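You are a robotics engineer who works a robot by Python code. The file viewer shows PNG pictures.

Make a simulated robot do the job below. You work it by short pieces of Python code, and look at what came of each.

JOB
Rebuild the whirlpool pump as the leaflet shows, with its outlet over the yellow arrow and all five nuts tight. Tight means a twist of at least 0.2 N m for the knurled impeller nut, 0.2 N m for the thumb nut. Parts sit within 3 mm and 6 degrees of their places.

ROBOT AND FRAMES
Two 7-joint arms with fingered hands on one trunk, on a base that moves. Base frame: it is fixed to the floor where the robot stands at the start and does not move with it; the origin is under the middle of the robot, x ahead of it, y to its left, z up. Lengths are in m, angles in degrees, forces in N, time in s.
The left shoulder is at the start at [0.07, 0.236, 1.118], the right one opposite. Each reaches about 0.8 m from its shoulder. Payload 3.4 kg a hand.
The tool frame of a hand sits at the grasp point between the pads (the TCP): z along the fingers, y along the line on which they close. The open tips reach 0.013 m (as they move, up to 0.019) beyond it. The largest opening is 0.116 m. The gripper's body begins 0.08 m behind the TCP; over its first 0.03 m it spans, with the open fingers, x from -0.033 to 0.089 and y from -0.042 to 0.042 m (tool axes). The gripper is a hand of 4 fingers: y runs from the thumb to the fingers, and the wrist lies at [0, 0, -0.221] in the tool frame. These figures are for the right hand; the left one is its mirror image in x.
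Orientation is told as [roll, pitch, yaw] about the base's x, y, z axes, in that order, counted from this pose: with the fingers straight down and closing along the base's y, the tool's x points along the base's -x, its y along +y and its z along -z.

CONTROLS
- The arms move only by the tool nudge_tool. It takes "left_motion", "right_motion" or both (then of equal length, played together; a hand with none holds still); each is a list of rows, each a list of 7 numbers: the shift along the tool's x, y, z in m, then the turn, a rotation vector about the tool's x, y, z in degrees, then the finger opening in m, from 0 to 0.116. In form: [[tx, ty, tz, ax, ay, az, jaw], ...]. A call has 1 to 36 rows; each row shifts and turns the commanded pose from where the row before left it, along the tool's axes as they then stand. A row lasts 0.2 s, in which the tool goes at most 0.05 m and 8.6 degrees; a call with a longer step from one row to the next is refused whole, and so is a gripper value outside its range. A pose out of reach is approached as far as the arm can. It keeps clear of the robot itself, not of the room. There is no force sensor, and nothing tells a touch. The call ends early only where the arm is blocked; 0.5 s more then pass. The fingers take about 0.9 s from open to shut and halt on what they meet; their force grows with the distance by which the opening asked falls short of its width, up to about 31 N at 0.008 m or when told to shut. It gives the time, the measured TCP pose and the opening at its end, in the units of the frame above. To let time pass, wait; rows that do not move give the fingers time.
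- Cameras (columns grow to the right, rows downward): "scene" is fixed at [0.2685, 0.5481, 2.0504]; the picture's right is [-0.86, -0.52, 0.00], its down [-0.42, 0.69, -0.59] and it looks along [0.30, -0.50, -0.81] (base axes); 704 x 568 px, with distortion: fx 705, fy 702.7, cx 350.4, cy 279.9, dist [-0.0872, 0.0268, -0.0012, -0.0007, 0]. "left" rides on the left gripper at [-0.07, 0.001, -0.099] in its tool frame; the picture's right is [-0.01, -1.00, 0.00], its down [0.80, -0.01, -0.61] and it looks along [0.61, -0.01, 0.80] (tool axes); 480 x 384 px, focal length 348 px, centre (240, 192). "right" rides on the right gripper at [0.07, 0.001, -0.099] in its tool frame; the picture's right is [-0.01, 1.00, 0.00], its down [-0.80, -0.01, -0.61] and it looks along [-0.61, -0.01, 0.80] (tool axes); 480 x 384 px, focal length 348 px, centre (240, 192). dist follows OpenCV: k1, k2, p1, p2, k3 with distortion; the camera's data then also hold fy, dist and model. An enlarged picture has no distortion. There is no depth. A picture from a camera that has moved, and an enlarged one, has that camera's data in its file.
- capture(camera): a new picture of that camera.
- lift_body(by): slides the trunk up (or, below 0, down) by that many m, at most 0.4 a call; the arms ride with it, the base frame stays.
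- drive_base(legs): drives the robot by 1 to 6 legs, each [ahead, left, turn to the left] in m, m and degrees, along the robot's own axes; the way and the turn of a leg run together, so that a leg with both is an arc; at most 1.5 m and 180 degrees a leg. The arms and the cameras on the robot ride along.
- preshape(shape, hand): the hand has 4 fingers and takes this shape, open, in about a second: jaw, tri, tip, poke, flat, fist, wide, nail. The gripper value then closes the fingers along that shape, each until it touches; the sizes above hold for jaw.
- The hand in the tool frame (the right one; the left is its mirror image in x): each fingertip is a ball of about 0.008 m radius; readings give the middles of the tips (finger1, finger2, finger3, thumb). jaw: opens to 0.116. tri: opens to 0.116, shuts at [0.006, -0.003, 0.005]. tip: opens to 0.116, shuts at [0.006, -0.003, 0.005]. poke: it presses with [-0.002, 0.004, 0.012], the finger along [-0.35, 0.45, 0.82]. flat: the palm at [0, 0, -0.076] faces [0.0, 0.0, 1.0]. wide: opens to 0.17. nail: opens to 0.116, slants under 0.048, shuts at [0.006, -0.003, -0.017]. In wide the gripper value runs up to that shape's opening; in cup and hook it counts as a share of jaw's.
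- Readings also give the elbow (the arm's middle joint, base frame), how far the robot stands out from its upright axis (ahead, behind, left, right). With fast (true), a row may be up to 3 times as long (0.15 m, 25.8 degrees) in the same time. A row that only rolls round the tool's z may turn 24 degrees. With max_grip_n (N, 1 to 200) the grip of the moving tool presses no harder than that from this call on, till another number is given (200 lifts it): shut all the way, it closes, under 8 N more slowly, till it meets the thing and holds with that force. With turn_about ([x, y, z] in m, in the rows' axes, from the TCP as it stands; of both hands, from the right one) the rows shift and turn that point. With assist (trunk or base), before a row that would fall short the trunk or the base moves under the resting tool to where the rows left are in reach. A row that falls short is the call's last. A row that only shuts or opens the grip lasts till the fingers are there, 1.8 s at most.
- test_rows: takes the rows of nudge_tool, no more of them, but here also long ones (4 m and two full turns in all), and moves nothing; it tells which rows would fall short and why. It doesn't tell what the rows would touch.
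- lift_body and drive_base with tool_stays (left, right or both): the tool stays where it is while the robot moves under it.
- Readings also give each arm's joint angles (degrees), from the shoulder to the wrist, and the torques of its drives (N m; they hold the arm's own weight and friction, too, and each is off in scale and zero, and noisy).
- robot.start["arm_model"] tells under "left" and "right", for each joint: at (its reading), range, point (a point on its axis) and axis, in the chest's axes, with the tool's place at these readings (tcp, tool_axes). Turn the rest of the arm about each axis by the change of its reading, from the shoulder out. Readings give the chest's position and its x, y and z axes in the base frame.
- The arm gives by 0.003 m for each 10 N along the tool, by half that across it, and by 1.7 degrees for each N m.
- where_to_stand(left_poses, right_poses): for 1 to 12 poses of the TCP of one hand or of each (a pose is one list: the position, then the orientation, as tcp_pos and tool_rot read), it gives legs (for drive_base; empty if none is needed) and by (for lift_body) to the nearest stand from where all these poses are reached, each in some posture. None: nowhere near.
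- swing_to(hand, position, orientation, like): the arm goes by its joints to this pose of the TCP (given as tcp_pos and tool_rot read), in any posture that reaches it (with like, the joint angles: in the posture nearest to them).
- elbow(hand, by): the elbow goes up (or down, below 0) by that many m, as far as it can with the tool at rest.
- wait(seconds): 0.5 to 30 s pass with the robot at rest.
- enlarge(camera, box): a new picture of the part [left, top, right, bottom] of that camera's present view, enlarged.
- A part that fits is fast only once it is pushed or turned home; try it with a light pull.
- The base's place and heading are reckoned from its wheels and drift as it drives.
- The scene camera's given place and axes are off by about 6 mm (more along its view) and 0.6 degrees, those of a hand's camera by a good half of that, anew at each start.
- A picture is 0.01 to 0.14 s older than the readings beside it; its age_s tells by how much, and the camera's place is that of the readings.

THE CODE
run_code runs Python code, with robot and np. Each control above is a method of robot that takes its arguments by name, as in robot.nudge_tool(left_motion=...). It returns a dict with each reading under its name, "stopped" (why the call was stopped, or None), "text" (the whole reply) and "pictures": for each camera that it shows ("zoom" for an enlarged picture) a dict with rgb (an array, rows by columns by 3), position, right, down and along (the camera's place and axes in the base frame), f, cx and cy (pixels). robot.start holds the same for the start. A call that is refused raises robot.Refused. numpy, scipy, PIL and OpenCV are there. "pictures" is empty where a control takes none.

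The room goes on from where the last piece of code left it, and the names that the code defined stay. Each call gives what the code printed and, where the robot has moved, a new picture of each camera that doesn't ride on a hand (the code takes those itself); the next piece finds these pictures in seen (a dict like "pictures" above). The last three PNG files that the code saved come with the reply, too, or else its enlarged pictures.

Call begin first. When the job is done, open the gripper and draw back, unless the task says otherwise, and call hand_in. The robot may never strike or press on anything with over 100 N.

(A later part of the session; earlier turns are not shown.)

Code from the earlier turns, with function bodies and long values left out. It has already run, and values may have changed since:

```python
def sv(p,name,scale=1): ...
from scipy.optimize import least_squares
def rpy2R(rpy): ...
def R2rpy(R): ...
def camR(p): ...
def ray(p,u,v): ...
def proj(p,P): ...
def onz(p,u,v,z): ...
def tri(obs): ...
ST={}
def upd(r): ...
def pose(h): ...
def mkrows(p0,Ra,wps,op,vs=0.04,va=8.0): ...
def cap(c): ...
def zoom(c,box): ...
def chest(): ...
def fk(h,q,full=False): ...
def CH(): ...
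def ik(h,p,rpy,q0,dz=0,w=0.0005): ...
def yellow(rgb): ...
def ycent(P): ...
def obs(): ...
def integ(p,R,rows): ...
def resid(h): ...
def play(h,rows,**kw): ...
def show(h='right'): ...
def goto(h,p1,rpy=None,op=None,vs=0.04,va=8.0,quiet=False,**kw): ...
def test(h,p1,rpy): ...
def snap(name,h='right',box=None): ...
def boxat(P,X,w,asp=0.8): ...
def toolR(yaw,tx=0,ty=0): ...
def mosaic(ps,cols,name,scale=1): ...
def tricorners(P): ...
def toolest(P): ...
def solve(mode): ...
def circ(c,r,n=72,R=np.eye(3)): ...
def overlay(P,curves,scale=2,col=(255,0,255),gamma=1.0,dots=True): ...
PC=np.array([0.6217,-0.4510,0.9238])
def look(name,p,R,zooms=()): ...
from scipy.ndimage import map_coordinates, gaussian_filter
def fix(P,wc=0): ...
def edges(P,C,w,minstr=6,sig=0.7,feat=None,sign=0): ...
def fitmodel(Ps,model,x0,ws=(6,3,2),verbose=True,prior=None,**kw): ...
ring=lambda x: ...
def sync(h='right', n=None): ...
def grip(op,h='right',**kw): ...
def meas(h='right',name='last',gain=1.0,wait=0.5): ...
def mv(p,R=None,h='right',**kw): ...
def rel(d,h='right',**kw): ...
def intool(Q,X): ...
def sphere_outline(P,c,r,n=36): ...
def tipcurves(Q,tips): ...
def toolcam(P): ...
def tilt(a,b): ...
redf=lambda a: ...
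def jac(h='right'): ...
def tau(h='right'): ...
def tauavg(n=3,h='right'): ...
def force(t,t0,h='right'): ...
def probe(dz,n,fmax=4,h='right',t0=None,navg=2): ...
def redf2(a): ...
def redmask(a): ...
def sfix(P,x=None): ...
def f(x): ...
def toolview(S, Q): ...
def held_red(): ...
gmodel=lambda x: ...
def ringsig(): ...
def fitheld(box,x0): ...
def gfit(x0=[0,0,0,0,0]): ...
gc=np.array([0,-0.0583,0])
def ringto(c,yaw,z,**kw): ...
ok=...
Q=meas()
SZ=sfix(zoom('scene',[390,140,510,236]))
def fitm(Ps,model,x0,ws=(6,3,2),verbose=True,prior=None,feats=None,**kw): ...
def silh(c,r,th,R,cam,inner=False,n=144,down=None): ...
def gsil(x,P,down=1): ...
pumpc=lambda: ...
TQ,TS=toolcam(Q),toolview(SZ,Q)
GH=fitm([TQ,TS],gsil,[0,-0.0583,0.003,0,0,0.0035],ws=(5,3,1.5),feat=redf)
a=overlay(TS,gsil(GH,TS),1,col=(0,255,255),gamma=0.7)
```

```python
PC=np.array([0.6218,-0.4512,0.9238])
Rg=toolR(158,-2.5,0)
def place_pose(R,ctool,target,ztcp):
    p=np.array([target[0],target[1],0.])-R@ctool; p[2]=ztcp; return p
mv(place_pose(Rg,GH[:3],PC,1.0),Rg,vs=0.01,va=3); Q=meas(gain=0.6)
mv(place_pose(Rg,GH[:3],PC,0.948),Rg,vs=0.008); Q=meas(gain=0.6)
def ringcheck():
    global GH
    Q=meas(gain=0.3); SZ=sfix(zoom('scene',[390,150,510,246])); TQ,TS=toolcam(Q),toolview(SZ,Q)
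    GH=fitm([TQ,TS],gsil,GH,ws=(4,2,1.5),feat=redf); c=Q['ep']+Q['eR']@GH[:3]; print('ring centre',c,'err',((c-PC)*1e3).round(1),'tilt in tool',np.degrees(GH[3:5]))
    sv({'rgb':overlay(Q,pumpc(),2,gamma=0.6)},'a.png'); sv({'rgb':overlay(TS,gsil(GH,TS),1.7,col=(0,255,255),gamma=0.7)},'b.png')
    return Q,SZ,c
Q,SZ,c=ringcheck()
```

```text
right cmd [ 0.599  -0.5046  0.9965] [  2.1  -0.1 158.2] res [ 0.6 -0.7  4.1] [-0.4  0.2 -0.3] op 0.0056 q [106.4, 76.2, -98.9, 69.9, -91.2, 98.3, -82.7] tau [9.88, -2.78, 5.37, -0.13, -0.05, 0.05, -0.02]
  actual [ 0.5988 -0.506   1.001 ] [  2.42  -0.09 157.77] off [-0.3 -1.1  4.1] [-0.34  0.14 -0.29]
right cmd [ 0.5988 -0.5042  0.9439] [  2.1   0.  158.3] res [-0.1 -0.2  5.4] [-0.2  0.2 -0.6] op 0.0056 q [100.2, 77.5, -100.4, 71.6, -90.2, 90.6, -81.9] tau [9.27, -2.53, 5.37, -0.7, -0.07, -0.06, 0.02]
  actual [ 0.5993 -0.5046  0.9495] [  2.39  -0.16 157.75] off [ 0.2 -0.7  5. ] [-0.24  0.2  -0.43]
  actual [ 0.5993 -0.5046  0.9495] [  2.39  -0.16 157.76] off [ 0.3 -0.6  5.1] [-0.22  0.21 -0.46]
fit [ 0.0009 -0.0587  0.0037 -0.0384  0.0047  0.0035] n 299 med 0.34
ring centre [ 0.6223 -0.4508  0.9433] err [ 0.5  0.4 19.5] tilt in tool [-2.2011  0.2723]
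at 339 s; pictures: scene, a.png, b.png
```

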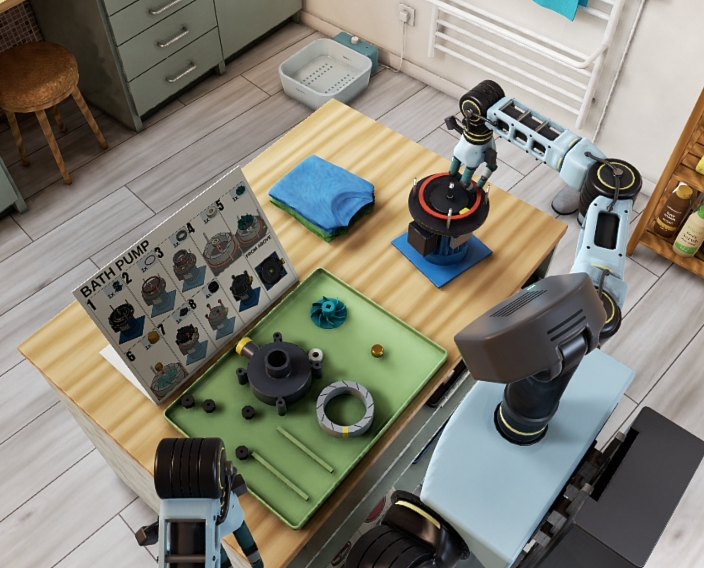

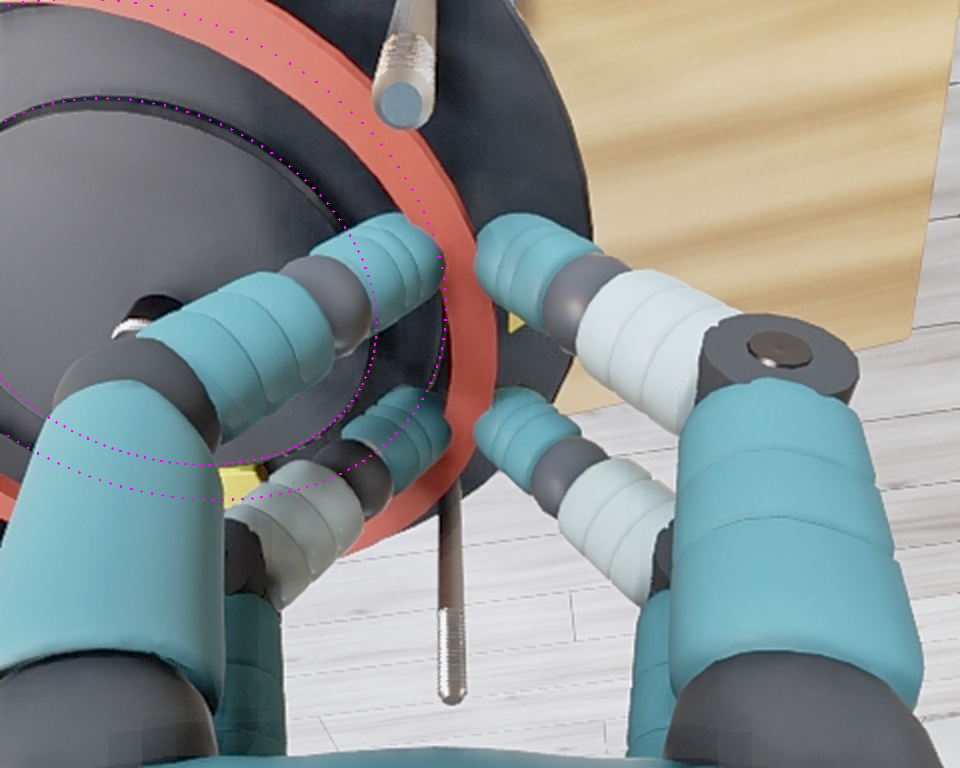

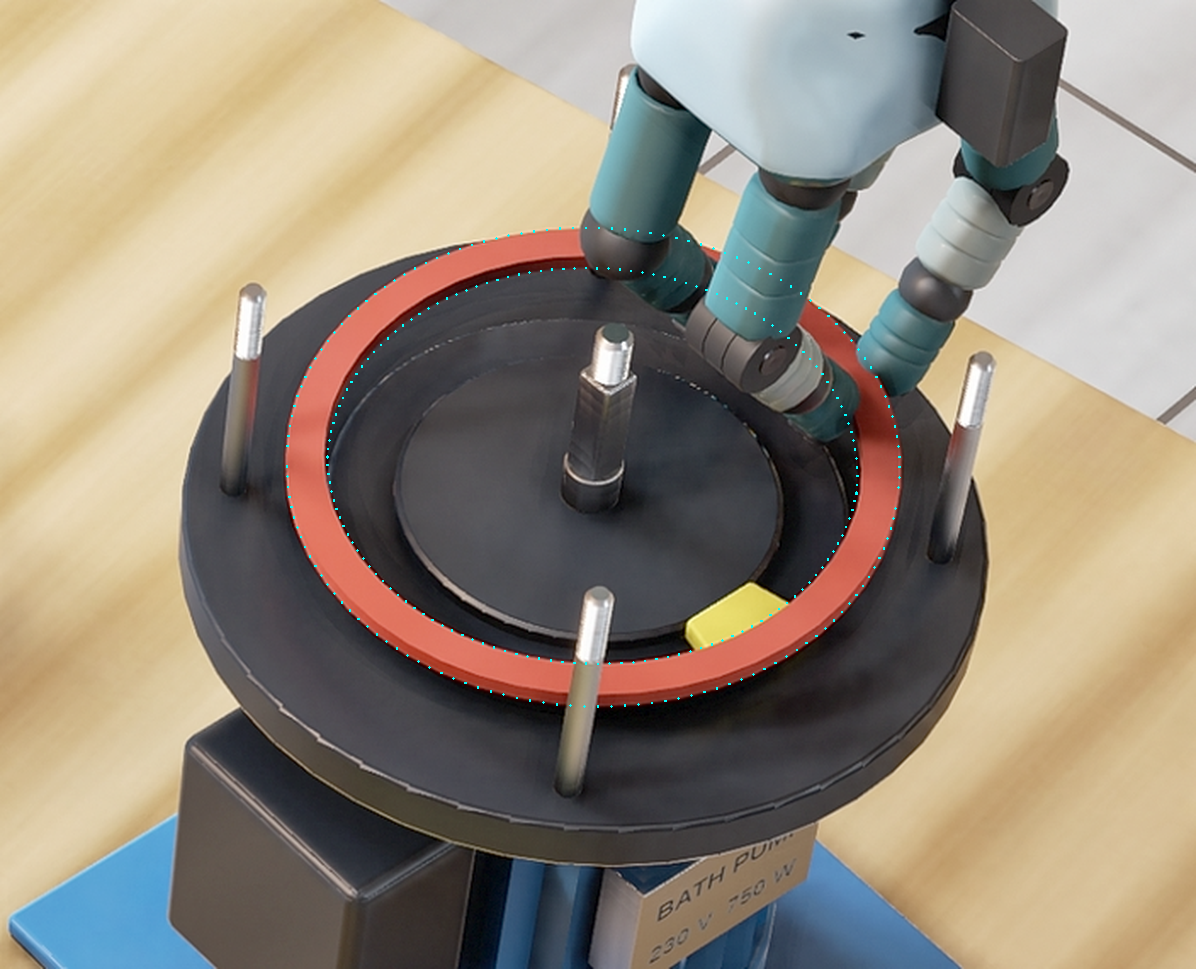

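```python
rel([-0.0003,0,-0.006],vs=0.003); probe(0.001,6,fmax=1.8,navg=3)
SZ=sfix(zoom('scene',[405,165,495,237])); sv(SZ,'a.png',1.3)
grip(0.012); grip(0.02); upd(robot.wait(seconds=1))
rel([0,0,0.02],vs=0.005); rel([0,0,0.06],vs=0.02); Q=meas(gain=0.5); sv(Q,'b.png',1.5)
SZ=sfix(zoom('scene',[405,165,495,237])); sv(SZ,'c.png',1.5)
```

```text
right cmd [ 0.5985 -0.5042  0.9379] [  2.1   0.  158.3] res [ 0.2 -1.5  6.5] [-0.2  0.2 -0.6] op 0.0056 q [99.6, 77.4, -100.6, 71.6, -90.1, 89.8, -81.9] tau [8.61, -1.69, 5.35, -0.44, -0.05, -0.12, 0.01]
z_nom 0.9420 dev [-0.1 -0.6  0.3] F [0.  0.1 0.1] fz 0.1 t7 0.01 op 0.0056
z_nom 0.9410 dev [ 0.2 -0.4 -0.2] F [ 0.1  0.1 -0.2] fz -0.1 t7 0.01 op 0.006
z_nom 0.9400 dev [ 0.8 -0.4  1.2] F [-0.1 -0.1  1.4] fz 1.3 t7 -0.00 op 0.0059
z_nom 0.9390 dev [ 0.8 -0.3  2. ] F [ 1.1 -0.4  3.7] fz 4.4 t7 -0.01 op 0.006
op 0.0105 tips [[0.0187, 0.0122, 0.0055], [-0.0183, 0.0135, 0.0053], [-0.0191, -0.0108, 0.0033], [0.0186, -0.0112, 0.0033]]
op 0.0206 tips [[0.0188, 0.0183, 0.0051], [-0.019, 0.0171, 0.0044], [-0.0183, -0.0181, 0.0048], [0.0194, -0.0186, 0.0038]]
right cmd [ 0.5985 -0.5042  0.9539] [  2.1   0.  158.3] res [ 0.7 -1.2  6.2] [-0.2  0.2 -0.5] op 0.0191 q [100.8, 77.3, -99.3, 71.3, -90.6, 92.3, -82.1] tau [9.24, -2.56, 5.48, -0.72, -0.08, 0.09, 0.04]
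right cmd [ 0.5985 -0.5042  1.0139] [  2.1   0.  158.3] res [ 0.4 -1.4  5.3] [-0.2  0.2 -0.5] op 0.0191 q [106.1, 75.6, -95.1, 69.0, -92.5, 101.5, -83.1] tau [8.65, -3.57, 5.25, -0.49, -0.06, -0.01, 0.01]
  actual [ 0.5986 -0.5061  1.0191] [  2.36  -0.07 157.85] off [ 0.2 -1.3  5.2] [-0.2   0.18 -0.45]
at 353 s; pictures: scene, a.png, b.png, c.png
```

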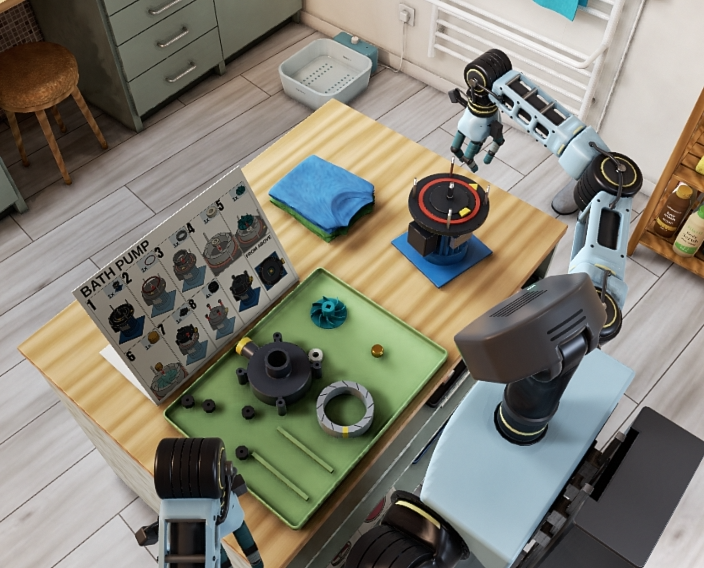

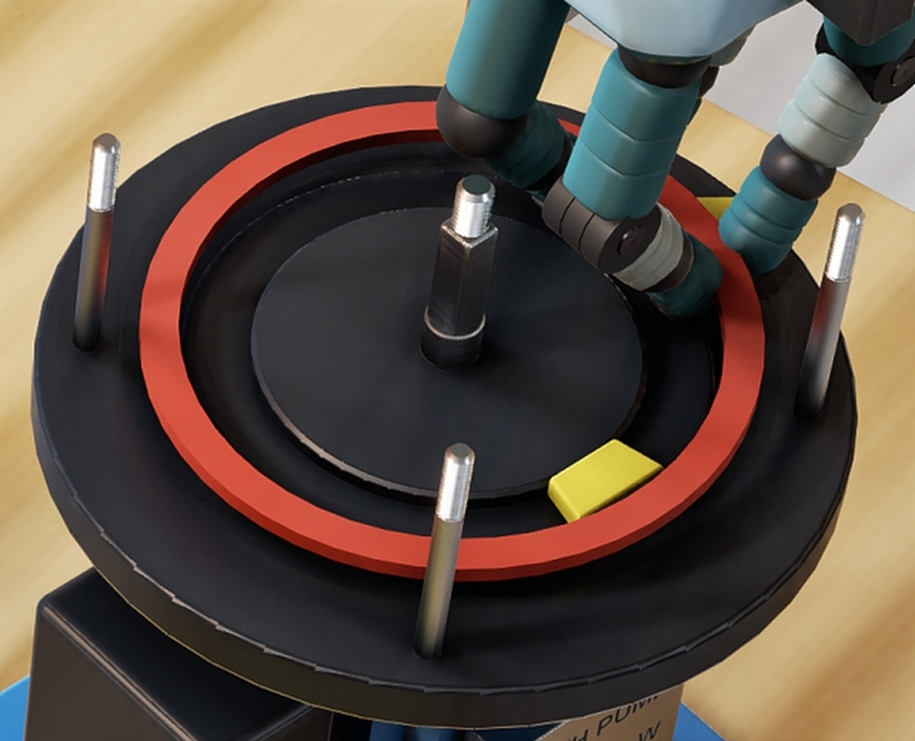

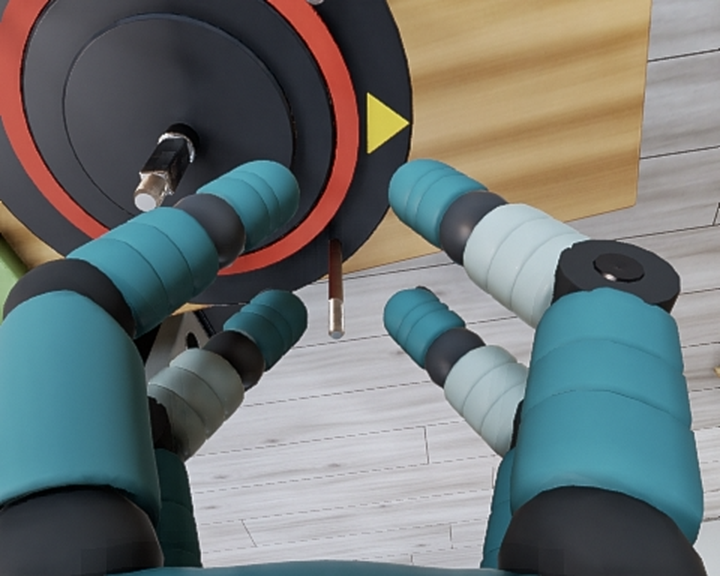

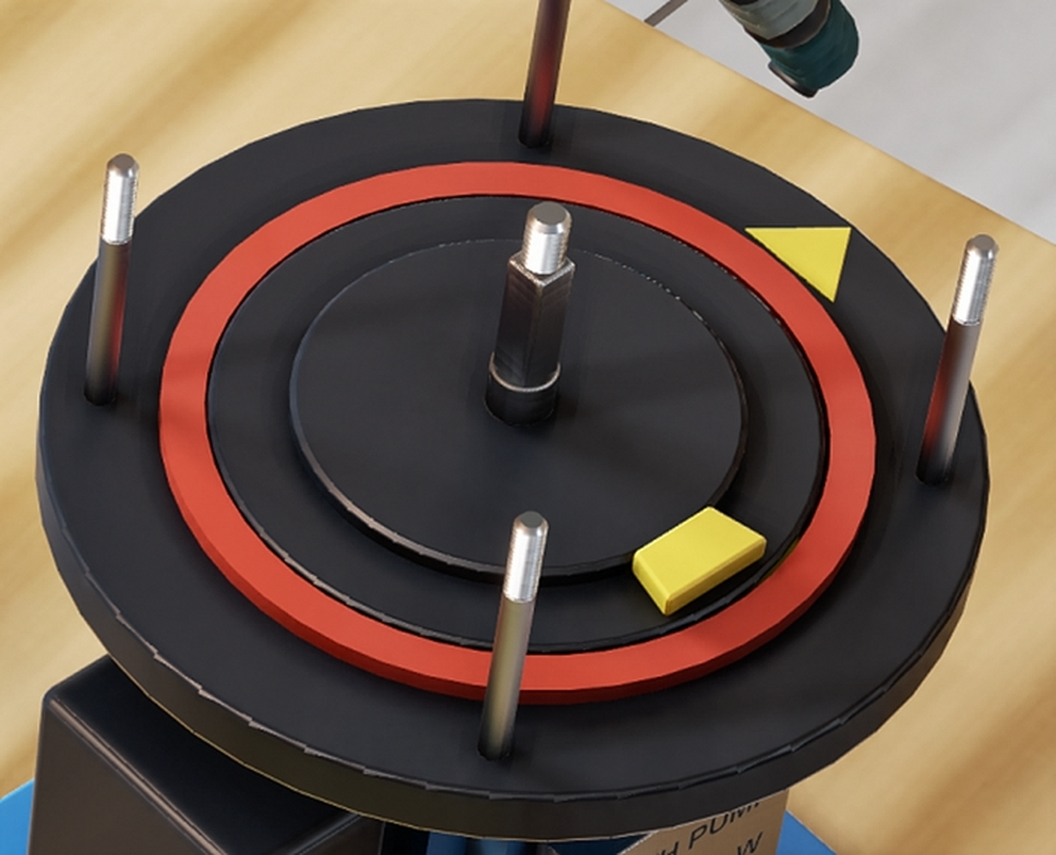

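```python
grip(0.116,max_grip_n=15)
mv([0.60,-0.20,1.03],[0,0,110]); mv([0.585,0.02,0.87],[0,0,90]); Qa=meas(name='da')
mv([0.590,0.026,0.85],[0,0,31.4]); Qb=meas(name='db',gain=0.7)
D=fitmodel([Qa,Qb],ring,[0.5942,0.0289,0.798,0.055,0.0422],ws=(4,2,1.5))
def markang(Q,c,z,rin=0.0435,rout=0.053):
    aa=np.radians(np.arange(0,360,0.25)); rr=np.linspace(rin,rout,6)
    X=np.array([[c[0]+r*np.cos(a),c[1]+r*np.sin(a),z] for a in aa for r in rr]); uv=proj(Q,X)-0.5
    y=map_coordinates(yellow(Q['rgb']),[uv[:,1],uv[:,0]],order=1).reshape(len(aa),-1).mean(1); m=np.clip((y-0.3*y.max())/(0.4*y.max()),0,1)
    return np.degrees(np.angle((m*np.exp(1j*aa)).sum()))%360,m.sum()*0.25,y.max()
print(markang(Qa,D,D[2]),markang(Qb,D,D[2]))
mosaic([overlay(P,ring(D),1.5) for P in (Qa,Qb)],2,'a.png')
```

```text
op 0.1148 tips [[0.0192, 0.0662, 0.0043], [-0.0188, 0.066, 0.0046], [-0.0193, -0.0657, 0.0047], [0.0189, -0.0657, 0.0037]]
right cmd [ 0.5998 -0.1987  1.0248] [ -0.2  -0.1 110.5] res [ 3.8 -0.1  6. ] [-0.6  0.3 -0.2] op 0.1151 q [108.1, 66.0, -93.4, 115.8, -77.9, 98.8, 22.0] tau [8.81, -1.31, 5.51, -1.56, -0.01, -0.09, -0.01]
right cmd [0.5848 0.0213 0.8648] [-0.2 -0.2 90.5] res [ 0.7 -2.7  0.8] [-0.3  0.1 -0.4] op 0.1151 q [93.1, 28.7, -105.2, 116.1, -93.7, 76.5, 79.2] tau [10.95, 0.32, 5.27, -0.43, -0.05, -0.06, -0.03]
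  actual [0.5847 0.0191 0.8654] [-0.02  0.08 90.11] off [-0.1 -2.2  0.6] [-0.28  0.16 -0.34]
right cmd [0.5901 0.0282 0.8494] [ 0.2 -0.3 31.7] res [ 3.  -2.8  2.4] [-0.5  0.3 -0.1] op 0.1151 q [89.8, 26.7, -104.8, 112.7, -96.1, 76.4, 137.1] tau [12.0, 0.21, 5.71, 0.31, -0.08, 0.0, 0.07]
  actual [0.5936 0.0252 0.851 ] [-0.1   0.17 31.62] off [ 2.4 -2.8  1.2] [-0.41  0.22 -0.19]
fit [0.5931 0.0277 0.8006 0.0543 0.0418] n 253 med 0.25
(np.float64(121.21052231898757), np.float64(11.025895379714958), np.float64(103.88732466760486)) (np.float64(120.67171913999772), np.float64(11.02055589466212), np.float64(97.35422680904183))
at 362 s; pictures: scene, a.png
```

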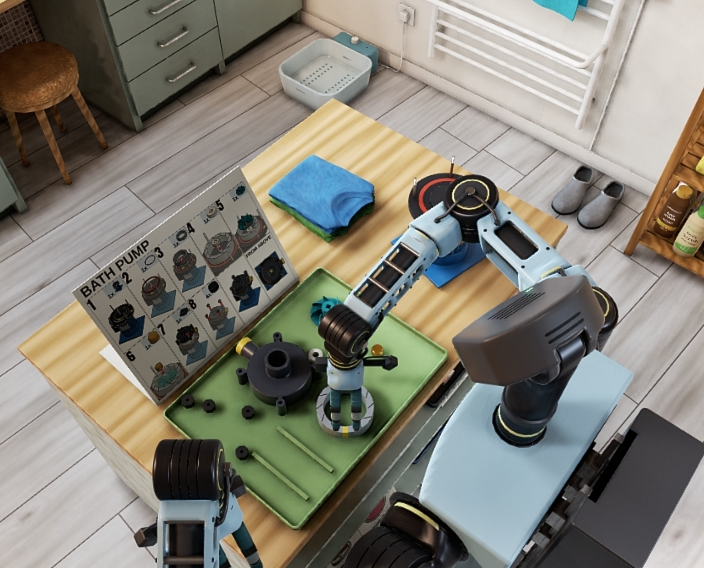

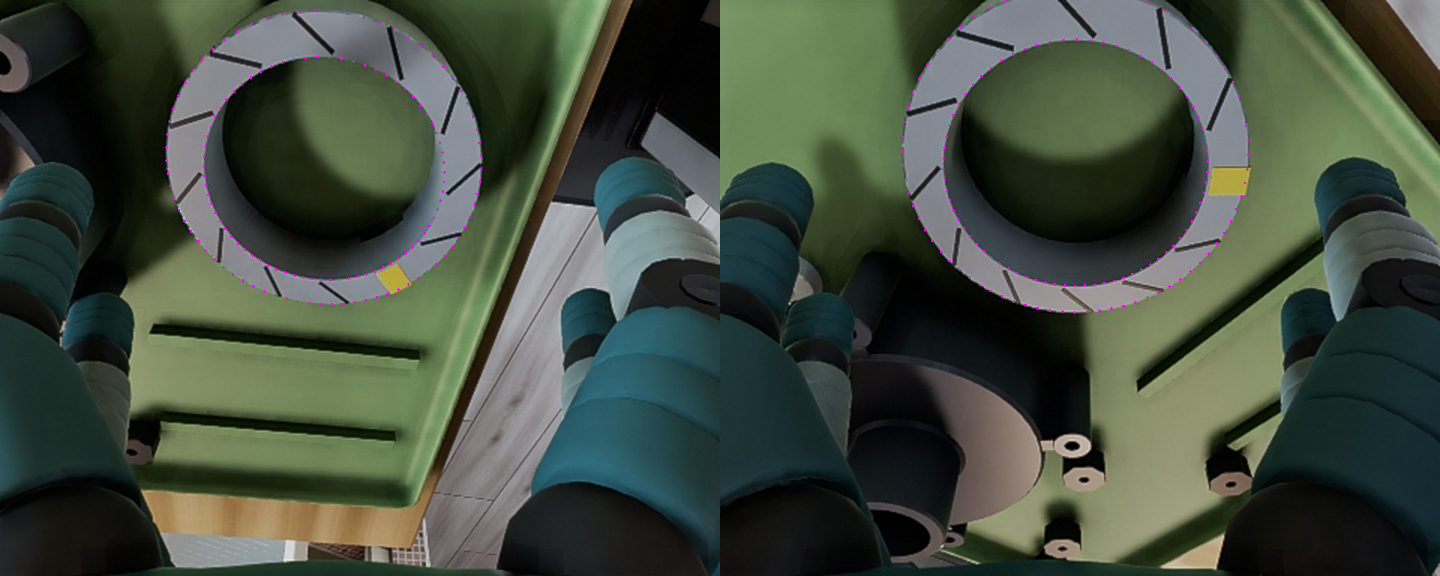

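```python
mv([0.5935,0.028,0.815],[0,0,31],vs=0.015); Q=meas(gain=0.6)
mv([0.5935,0.028,0.792],[0,0,31],vs=0.008); Q=meas(gain=0.4); a=Q['rgb']
grip(0.0,max_grip_n=15); show()
rel([0,0,0.015],vs=0.005); rel([0,0,0.04],vs=0.015); Q=meas(gain=0.5)
dmodel=lambda x:[circ(x[:3],0.0549,144,R=tilt(x[3],x[4])),circ(x[:3],0.0421,144,R=tilt(x[3],x[4]))]
TQ=toolcam(Q); DH=fitmodel([TQ],dmodel,[0,0,-0.007,0,0],ws=(6,3,1.5)); print(np.degrees(DH[3:]),markang(TQ,DH,DH[2]))
mosaic([a,overlay(TQ,dmodel(DH),1)],2,'a.png',1.6)
```

```text
right cmd [0.5911 0.0308 0.8138] [ 0.2 -0.4 31.2] res [ 3.3 -1.8  2. ] [-0.5  0.   0. ] op 0.1151 q [86.1, 25.0, -107.5, 109.8, -100.4, 73.3, 137.7] tau [11.49, 0.28, 5.26, 0.57, -0.03, -0.02, 0.05]
  actual [0.594  0.0283 0.8163] [-0.16 -0.11 31.15] off [ 2.7 -2.6  2. ] [-0.46  0.12 -0.1 ]
right cmd [0.5908 0.0306 0.79  ] [ 0.3 -0.3 31.1] res [ 1.9 -2.6  1.7] [-0.5 -0.2 -0. ] op 0.1151 q [83.5, 24.3, -109.2, 108.0, -103.2, 71.2, 137.7] tau [11.02, -0.75, 5.28, 0.33, -0.12, -0.04, 0.03]
  actual [0.5934 0.0281 0.7909] [-0.15 -0.18 31.16] off [ 2.7 -2.5  1.5] [-0.47  0.03 -0.04]
op 0.1037 tips [[0.019, 0.0587, 0.0047], [-0.019, 0.0594, 0.0062], [-0.019, -0.0595, 0.0046], [0.0192, -0.0576, 0.0053]]
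right cmd [0.5908 0.0306 0.79  ] [ 0.3 -0.3 31.1] res [ 2.1 -2.1  1.7] [-0.5 -0.2 -0. ] op 0.1037 q [83.5, 24.2, -109.2, 107.9, -103.3, 71.2, 137.7] tau [11.88, 0.23, 5.05, 0.77, 0.01, -0.02, 0.02]
right cmd [0.5908 0.0306 0.805 ] [ 0.3 -0.3 31.1] res [ 3.5 -2.2  1. ] [-0.5 -0.  -0. ] op 0.1037 q [84.8, 24.8, -108.0, 109.1, -101.8, 72.6, 137.6] tau [12.33, -0.73, 5.72, 0.56, 0.04, 0.13, 0.0]
right cmd [0.5908 0.0306 0.845 ] [ 0.3 -0.3 31.1] res [ 4.9 -1.4  0.5] [-0.5 -0.  -0. ] op 0.1037 q [87.3, 26.0, -104.9, 111.1, -98.5, 75.9, 137.4] tau [11.63, -0.46, 5.91, -0.02, -0.09, -0.02, -0.02]
  actual [0.5955 0.0286 0.8451] [-0.13 -0.1  31.08] off [ 3.7 -2.3  0.8] [-0.49 -0.01 -0.03]
fit [-0.0002  0.0007 -0.0069 -0.0031  0.0107] n 247 med 0.24
[-0.1794  0.6133] (np.float64(90.71305140758244), np.float64(11.182492880516525), np.float64(73.17775175246352))
at 369 s; pictures: scene, a.png
```

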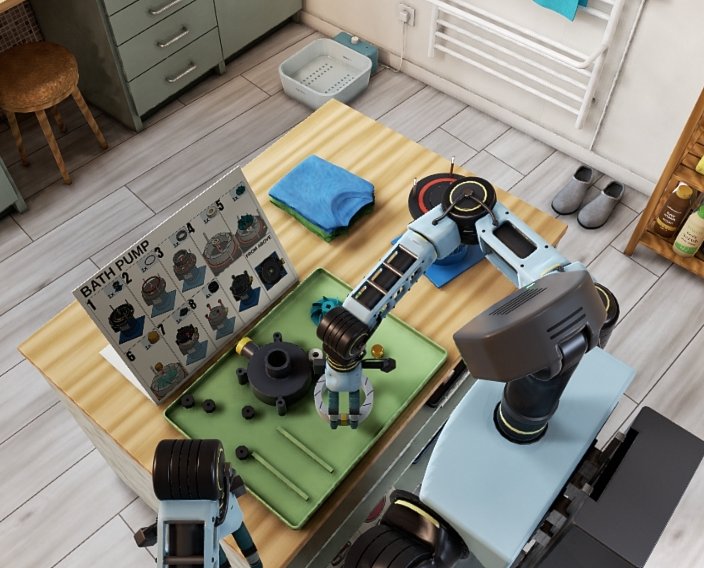

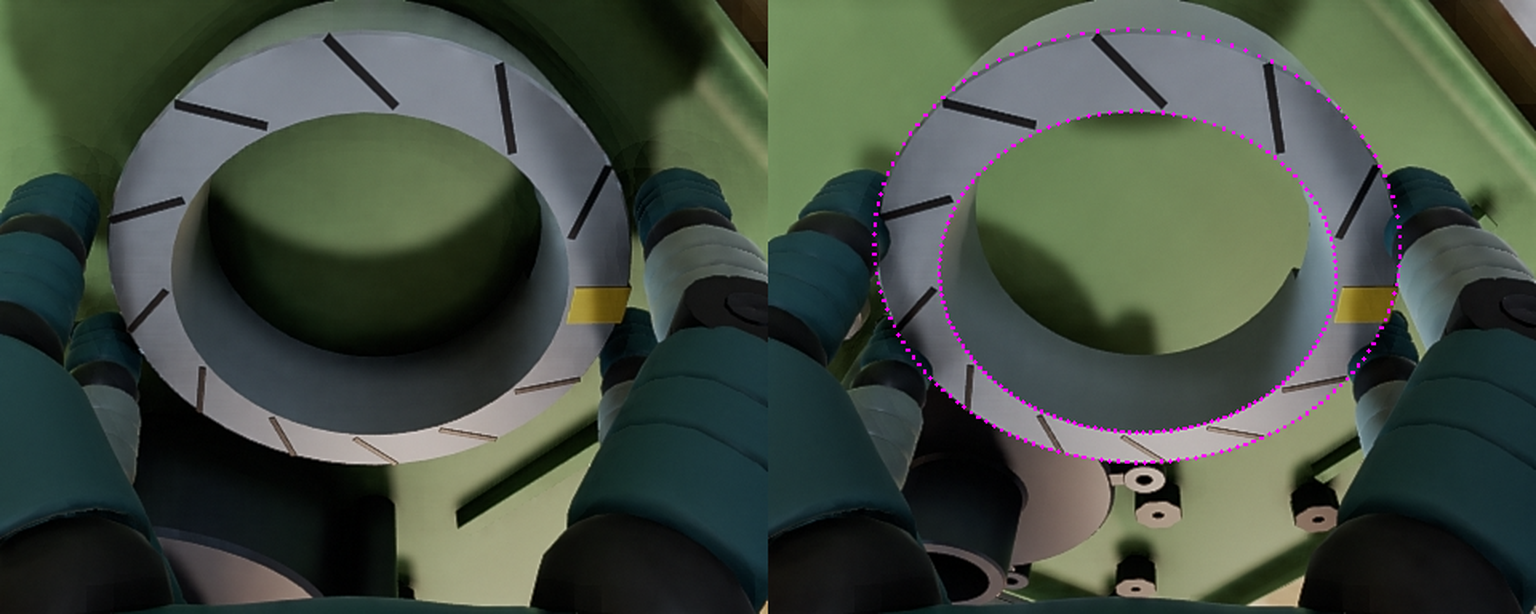

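```python
mv([0.60,-0.15,0.90],[0,0,68.5],vs=0.025,va=5); mv([0.60,-0.22,1.035],[0,0,68.5],vs=0.025)
Rd=rpy2R([0,0,68.5])
mv(place_pose(Rd,DH[:3],PC,1.035),Rd,vs=0.025); Q=meas()
TQ=toolcam(Q); DH=fitmodel([TQ],dmodel,DH,ws=(4,2,1.5)); print(np.degrees(DH[3:]),markang(TQ,DH,DH[2]))
mv(place_pose(Rd,DH[:3],PC,1.02),Rd,vs=0.01); Q=meas(gain=0.6)
mv(place_pose(Rd,DH[:3],PC,0.966),Rd,vs=0.008); Q=meas(gain=0.6)
SZ=sfix(zoom('scene',[405,155,495,227]))
c=Q['ep']+Q['eR']@DH[:3]; print('err',((c-PC)*1e3).round(1))
shaftc=lambda:[circ([PC[0],PC[1],0.9814],0.003,24)]
sv({'rgb':overlay(Q,pumpc()+shaftc(),2,gamma=0.6)},'a.png'); sv({'rgb':overlay(toolview(SZ,Q),dmodel(DH),1.6,gamma=0.7)},'b.png')
```

```text
right cmd [ 0.5963 -0.1477  0.8992] [ 0.2 -0.5 68.5] res [ 1.6 -1.8  2.4] [-0.6  0.  -0.4] op 0.1034 q [96.3, 60.6, -104.9, 120.9, -92.2, 80.4, 73.9] tau [10.88, -0.65, 5.6, -0.34, -0.11, 0.03, 0.02]
right cmd [ 0.5963 -0.2177  1.0342] [ 0.2 -0.5 68.5] res [ 2.7 -3.3  2.6] [-0.6  0.  -0.4] op 0.1027 q [107.3, 69.4, -91.5, 115.2, -78.2, 100.7, 60.6] tau [9.89, -2.43, 5.57, -1.41, -0.11, 0.09, 0.06]
right cmd [ 0.6187 -0.4494  1.0342] [ 0.2 -0.5 68.5] res [ 0.4 -2.4  4. ] [-0.7  0.1 -0.4] op 0.103 q [103.4, 73.8, -89.2, 75.6, -90.0, 104.3, 15.7] tau [9.9, -2.6, 5.62, -0.21, -0.04, -0.01, 0.02]
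  actual [ 0.6203 -0.4512  1.0384] [ 0.02  0.14 68.11] off [ 1.7 -1.8  4.2] [-0.61  0.06 -0.42]
fit [-0.0004  0.0006 -0.0069 -0.0028  0.0187] n 232 med 0.23
[-0.1585  1.0711] (np.float64(90.420720865785), np.float64(10.945294226583254), np.float64(105.99208911333987))
right cmd [ 0.6206 -0.45    1.0158] [ 0.2 -0.6 68.9] res [ 1.2 -1.3  4.5] [-0.5 -0.2 -0.3] op 0.103 q [107.1, 74.3, -96.4, 76.2, -87.7, 100.6, 15.2] tau [9.57, -2.9, 5.7, -0.07, -0.06, -0.12, -0.01]
  actual [ 0.6211 -0.4517  1.0207] [-0.13 -0.26 68.61] off [ 1.  -1.8  4.6] [-0.5  -0.07 -0.36]
right cmd [ 0.6212 -0.45    0.9614] [ 0.2 -0.4 68.9] res [ 1.8 -1.6  3.8] [-0.4 -0.3 -0.3] op 0.103 q [100.8, 75.7, -98.1, 78.0, -87.7, 92.6, 15.6] tau [9.68, -2.2, 5.66, -0.24, -0.04, -0.1, 0.0]
  actual [ 0.6229 -0.4528  0.9654] [-0.13 -0.22 68.6 ] off [ 1.4 -2.4  4.3] [-0.41 -0.19 -0.3 ]
err [ 0.7 -1.  48.6]
at 382 s; pictures: scene, a.png, b.png
```

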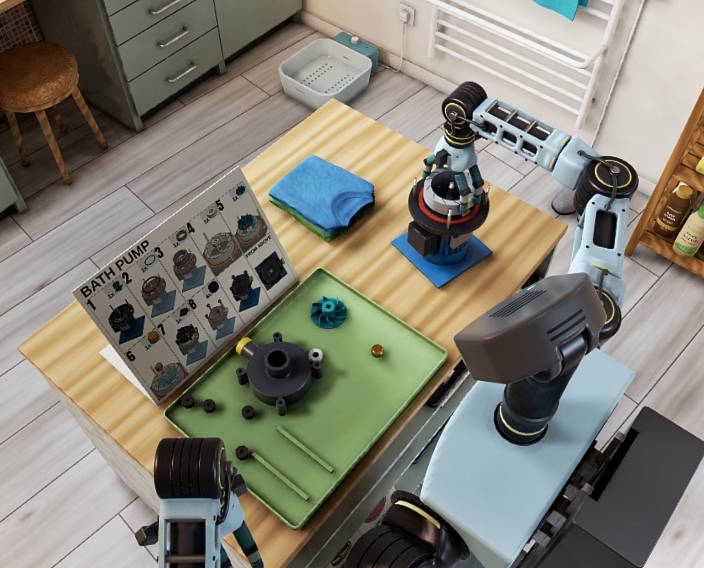

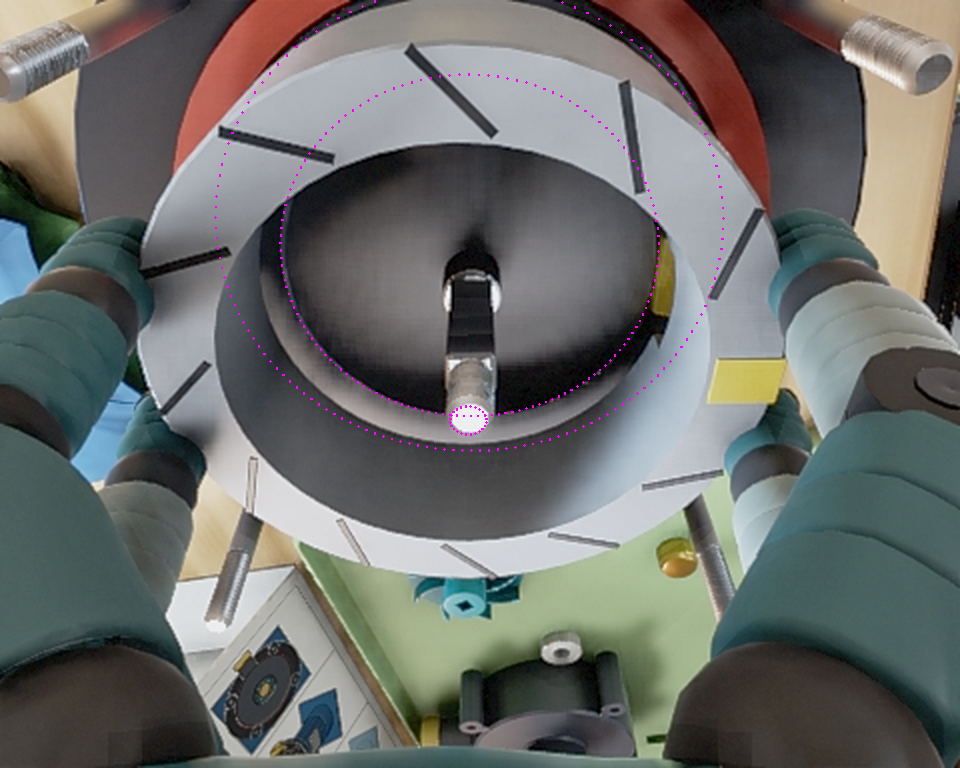

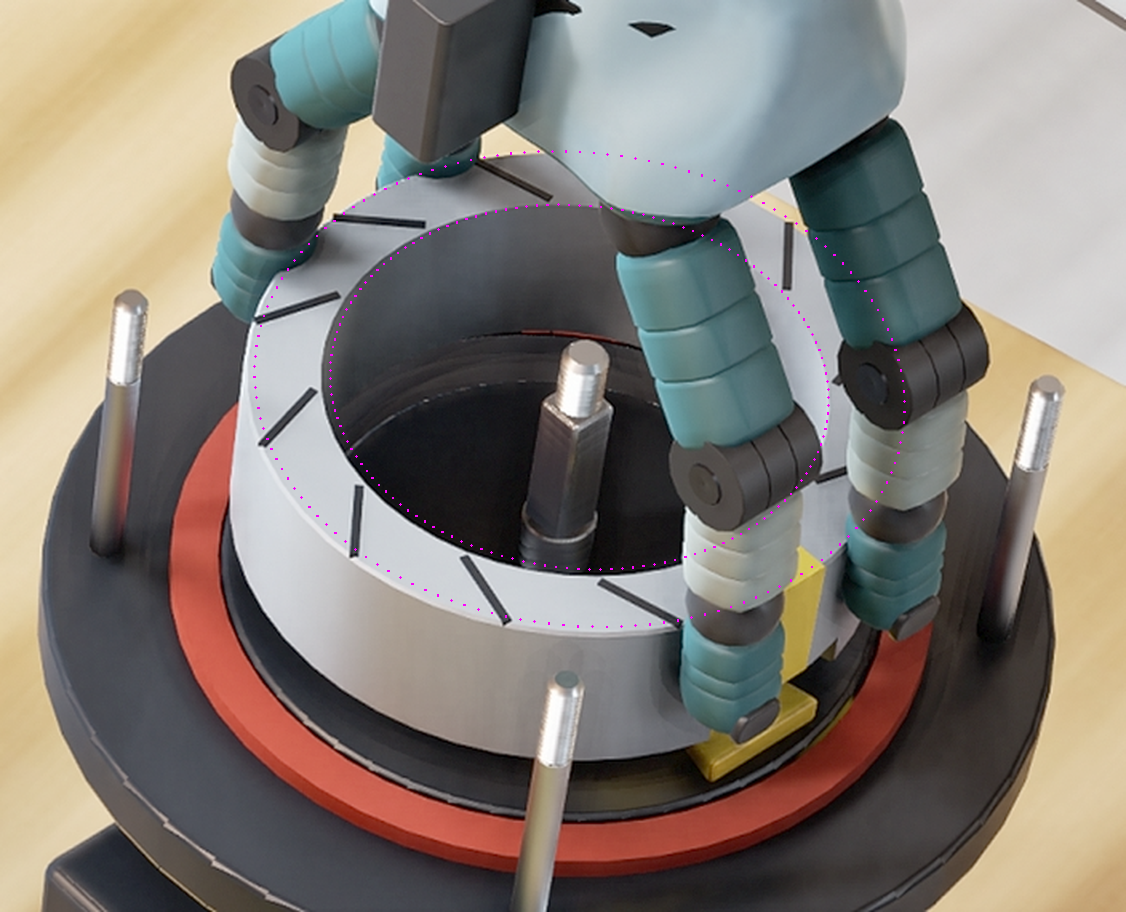

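```python
STUD=[PC+[0.0763*np.cos(np.radians(a)),0.0763*np.sin(np.radians(a)),0.060] for a in (22.9,112.9,202.9,292.9)]
print(proj(SZ,np.array(STUD[:3]+[[PC[0],PC[1],0.9814]]))*1.6)
zt=Q['ep'][2]+0.0069
ds=fitm([SZ],lambda x,P:[circ([x[0],x[1],zt],x[2],144),circ([x[0],x[1],zt],x[3],144)],[0.6235,-0.451,0.0549,0.0421],ws=(3,2,1.5))
gs=fitm([SZ],lambda x,P:[silh(np.array([x[0],x[1],0.9272]),x[2],0.0034,np.eye(3),P['position'],down=np.array([0,0,-1.]))],[PC[0],PC[1],0.0657],ws=(3,2,1.5),feat=redf)
gh=fitm([Q],lambda x,P:[silh(np.array([x[0],x[1],0.9272]),0.0657,0.0034,np.eye(3),P['position'],down=np.array([0,0,-1.]))],[PC[0],PC[1]],ws=(3,2,1.5),feat=redf)
```

```text
[[ 136.4522  296.2002]
 [ 561.102   677.467 ]
 [1043.3109  388.5113]
 [ 586.2524  352.1291]]
fit [ 0.6227 -0.4511  0.0559  0.0431] n 236 med 0.34
fit [ 0.6213 -0.4505  0.066 ] n 79 med 0.09
fit [ 0.6216 -0.4508] n 31 med 0.24
at 382 s; pictures: none, as the robot has not moved
```

```python
dm2=lambda x,P:[circ(x[:3],x[5],144,R=tilt(x[3],x[4])),circ(x[:3],x[6],144,R=tilt(x[3],x[4]))]
DJ=fitm([toolcam(Q),toolview(SZ,Q)],dm2,[*DH,0.0555,0.0427],ws=(3,2,1.5)); print(np.degrees(DJ[3:5]))
Rt=Q['eR']@tilt(DJ[3],DJ[4])
cb=Q['ep']+Q['eR']@DJ[:3]+Rt[:,2]*0.031; print('bottom centre',cb,((cb-PC)*1e3).round(1))
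e=cb-PC; rel([-e[0],-e[1],-0.006],vs=0.003); Q=meas(gain=0.3)
cb=Q['ep']+Q['eR']@DJ[:3]+Rt[:,2]*0.031; print('bottom centre',cb,((cb-PC)*1e3).round(1))
probe(0.001,14,fmax=4,navg=2); Q=meas(gain=0)
SZ=sfix(zoom('scene',[405,160,495,232])); sv(SZ,'b.png',1.5); sv({'rgb':overlay(Q,pumpc()+shaftc(),2,gamma=0.6)},'a.png')
```

```text
fit [-0.0011  0.0006 -0.0062 -0.0015  0.0235  0.0554  0.0425] n 472 med 0.42
[-0.0855  1.3456]
bottom centre [ 0.6226 -0.4521  0.9406] [ 0.8 -0.9 16.8]
right cmd [ 0.6205 -0.4491  0.9554] [ 0.2 -0.4 68.9] res [ 2.2 -1.2  4.5] [-0.4 -0.3 -0.3] op 0.103 q [100.1, 75.9, -98.3, 78.5, -87.7, 91.7, 15.8] tau [9.38, -1.36, 5.53, -0.13, -0.08, -0.08, 0.04]
  actual [ 0.6228 -0.451   0.96  ] [-0.2  -0.25 68.59] off [ 1.7 -2.2  4.4] [-0.39 -0.23 -0.29]
bottom centre [ 0.6224 -0.4503  0.9352] [ 0.6  0.9 11.4]
z_nom 0.9588 dev [-0.8  0.8 -0.1] F [ 0.  -0.   0.3] fz 0.3 t7 0.02 op 0.103
z_nom 0.9578 dev [0.8 0.2 0.1] F [-0.1  0.   0.3] fz 0.2 t7 0.01 op 0.103
z_nom 0.9568 dev [-1.3 -0.6  0.3] F [-0.1  0.   0.4] fz 0.3 t7 -0.01 op 0.103
z_nom 0.9558 dev [-0.8 -0.4  1.2] F [-0.2 -0.   0.3] fz 0.2 t7 -0.00 op 0.103
z_nom 0.9548 dev [-0.1  1.1  1.5] F [-0.2  0.   0.3] fz 0.2 t7 -0.03 op 0.103
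z_nom 0.9538 dev [0.1 1.1 1.2] F [-0.4 -1.3  1.6] fz 1.2 t7 0.03 op 0.1041
z_nom 0.9528 dev [-1.   1.9  0.6] F [-0.2 -1.   1.9] fz 1.7 t7 -0.00 op 0.1042
z_nom 0.9518 dev [-1.   1.7  1.2] F [-0.8 -2.   4.6] fz 4.0 t7 -0.03 op 0.1032
z_nom 0.9508 dev [0.4 1.4 3.2] F [-1.  -2.4  7.2] fz 6.5 t7 -0.00 op 0.1029
  actual [ 0.6221 -0.4504  0.9538] [-0.09 -0.33 68.45] off [ 1.7 -2.2  4.4] [-0.39 -0.23 -0.29]
at 394 s; pictures: scene, b.png, a.png
```

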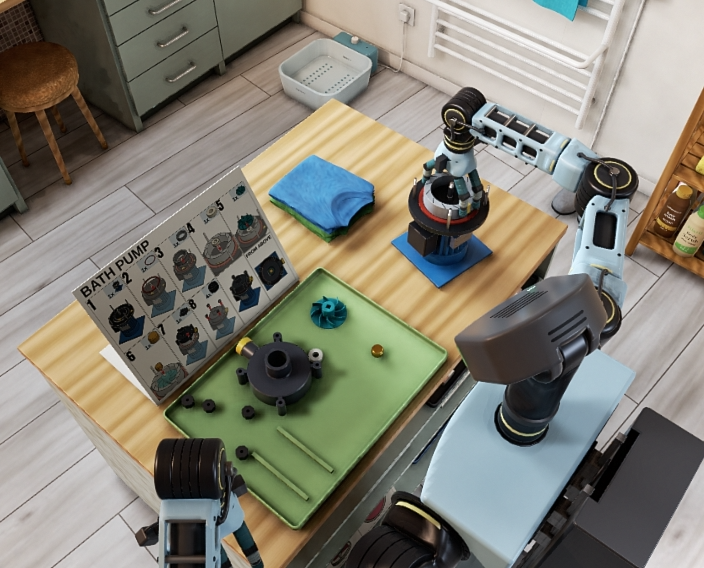

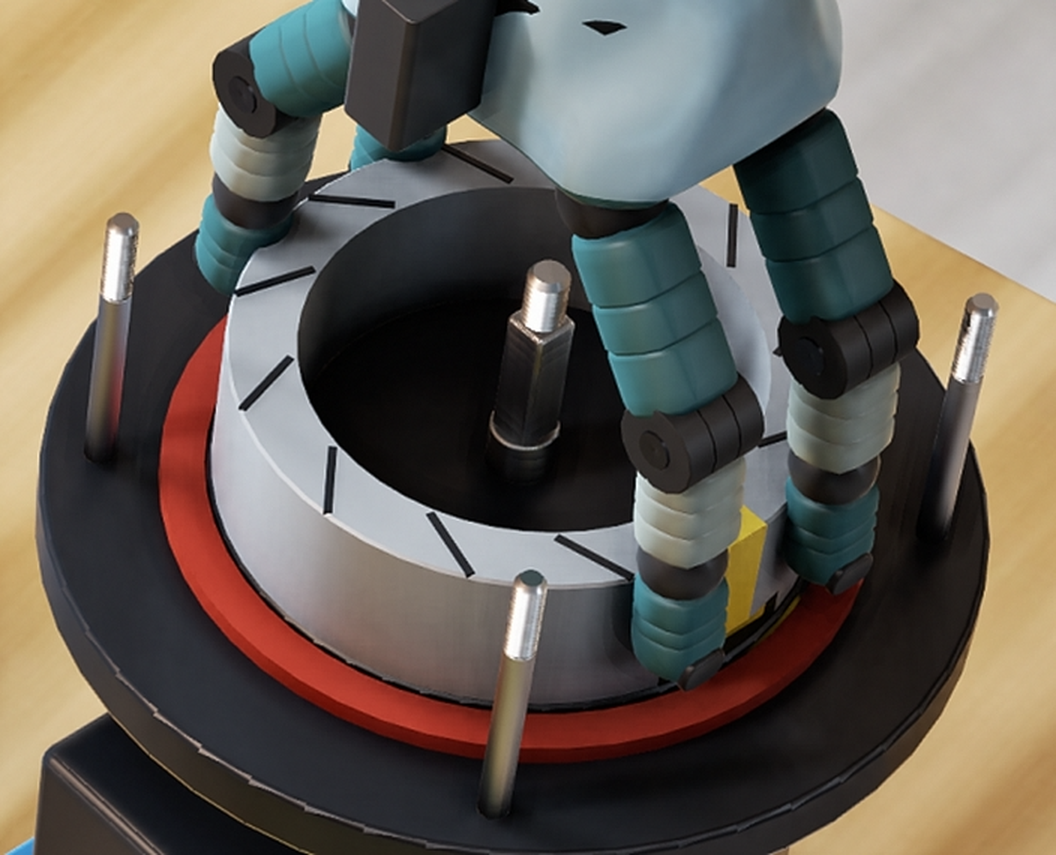

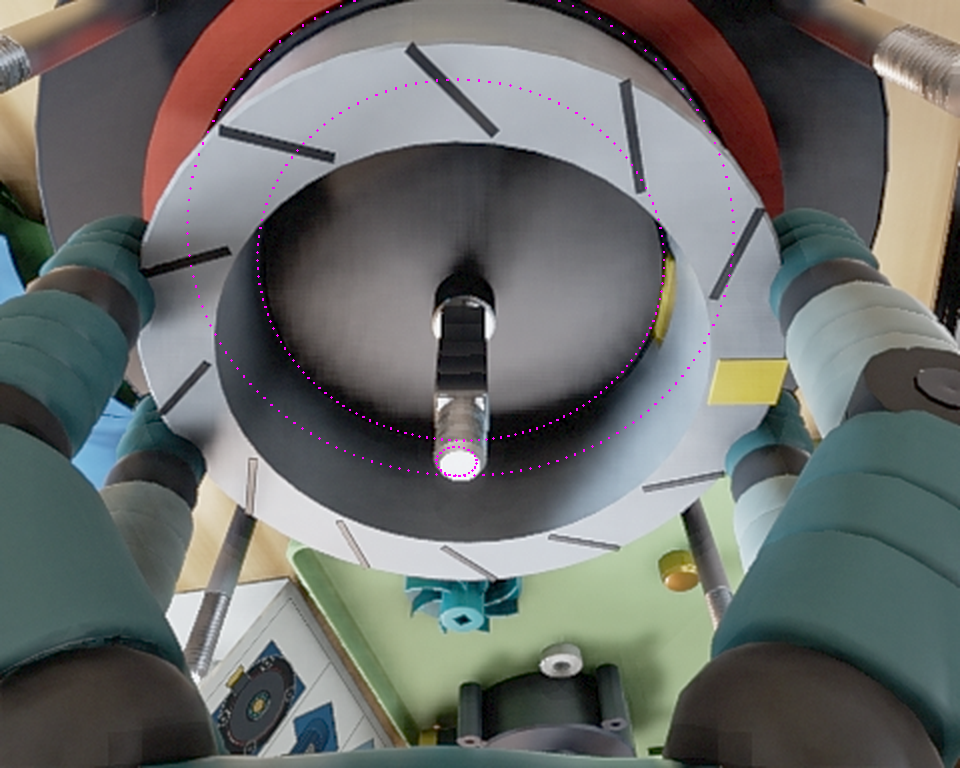

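```python
t0=tauavg(3); rel([-0.0004,-0.0012,0]); print(force(tauavg(3),t0)); Q=meas(gain=0)
grip(0.116); rel([0,0,0.03],vs=0.008); rel([0,0,0.05],vs=0.02); Q=meas(gain=0.5)
SZ=sfix(zoom('scene',[405,160,495,232])); sv(SZ,'b.png',1.6)
x=fitm([Q,SZ],dm2,[PC[0],PC[1],0.958,0,0,0.0554,0.0425],ws=(4,2,1.5)); print(np.degrees(x[3:5]))
sv({'rgb':overlay(Q,dm2(x,Q),2,gamma=0.7)},'a.png')
```

```text
right cmd [ 0.6201 -0.4503  0.9464] [ 0.2 -0.4 68.9] res [2.3 0.4 7.6] [-0.4  0.1 -0.3] op 0.1029 q [99.2, 75.8, -98.4, 78.4, -87.8, 91.0, 15.8] tau [6.94, -1.99, 3.47, 0.15, 0.11, 0.27, 0.06]
(array([ 2.2049,  0.9243, -0.2894]), np.float64(1.1455389984416346))
  actual [ 0.622 -0.45   0.954] [ 0.07 -0.04 68.59] off [ 1.7 -2.2  4.4] [-0.39 -0.23 -0.29]
op 0.1156 tips [[0.0188, 0.0656, 0.0053], [-0.0188, 0.0659, 0.0051], [-0.0189, -0.0656, 0.0047], [0.0187, -0.0655, 0.0046]]
right cmd [ 0.6201 -0.4503  0.9764] [ 0.2 -0.4 68.9] res [2.3 0.3 5.9] [-0.5  0.2 -0.3] op 0.1157 q [101.6, 75.4, -96.4, 78.0, -88.2, 95.5, 15.8] tau [10.04, -2.52, 5.8, -0.77, -0.03, 0.08, 0.03]
right cmd [ 0.6201 -0.4503  1.0264] [ 0.2 -0.4 68.9] res [ 1.2 -0.6  5.4] [-0.5  0.2 -0.3] op 0.1157 q [105.9, 73.5, -93.0, 75.3, -88.7, 103.2, 15.2] tau [10.3, -3.45, 5.41, -0.5, -0.12, 0.08, -0.03]
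  actual [ 0.6211 -0.4506  1.0312] [ 0.25  0.04 68.64] off [ 1.3 -1.3  4.6] [-0.42 -0.03 -0.25]
fit [ 0.6212 -0.4496  0.9606 -0.0138  0.0009  0.0553  0.0424] n 515 med 0.27
[-0.7919  0.0502]
at 402 s; pictures: scene, b.png, a.png
```

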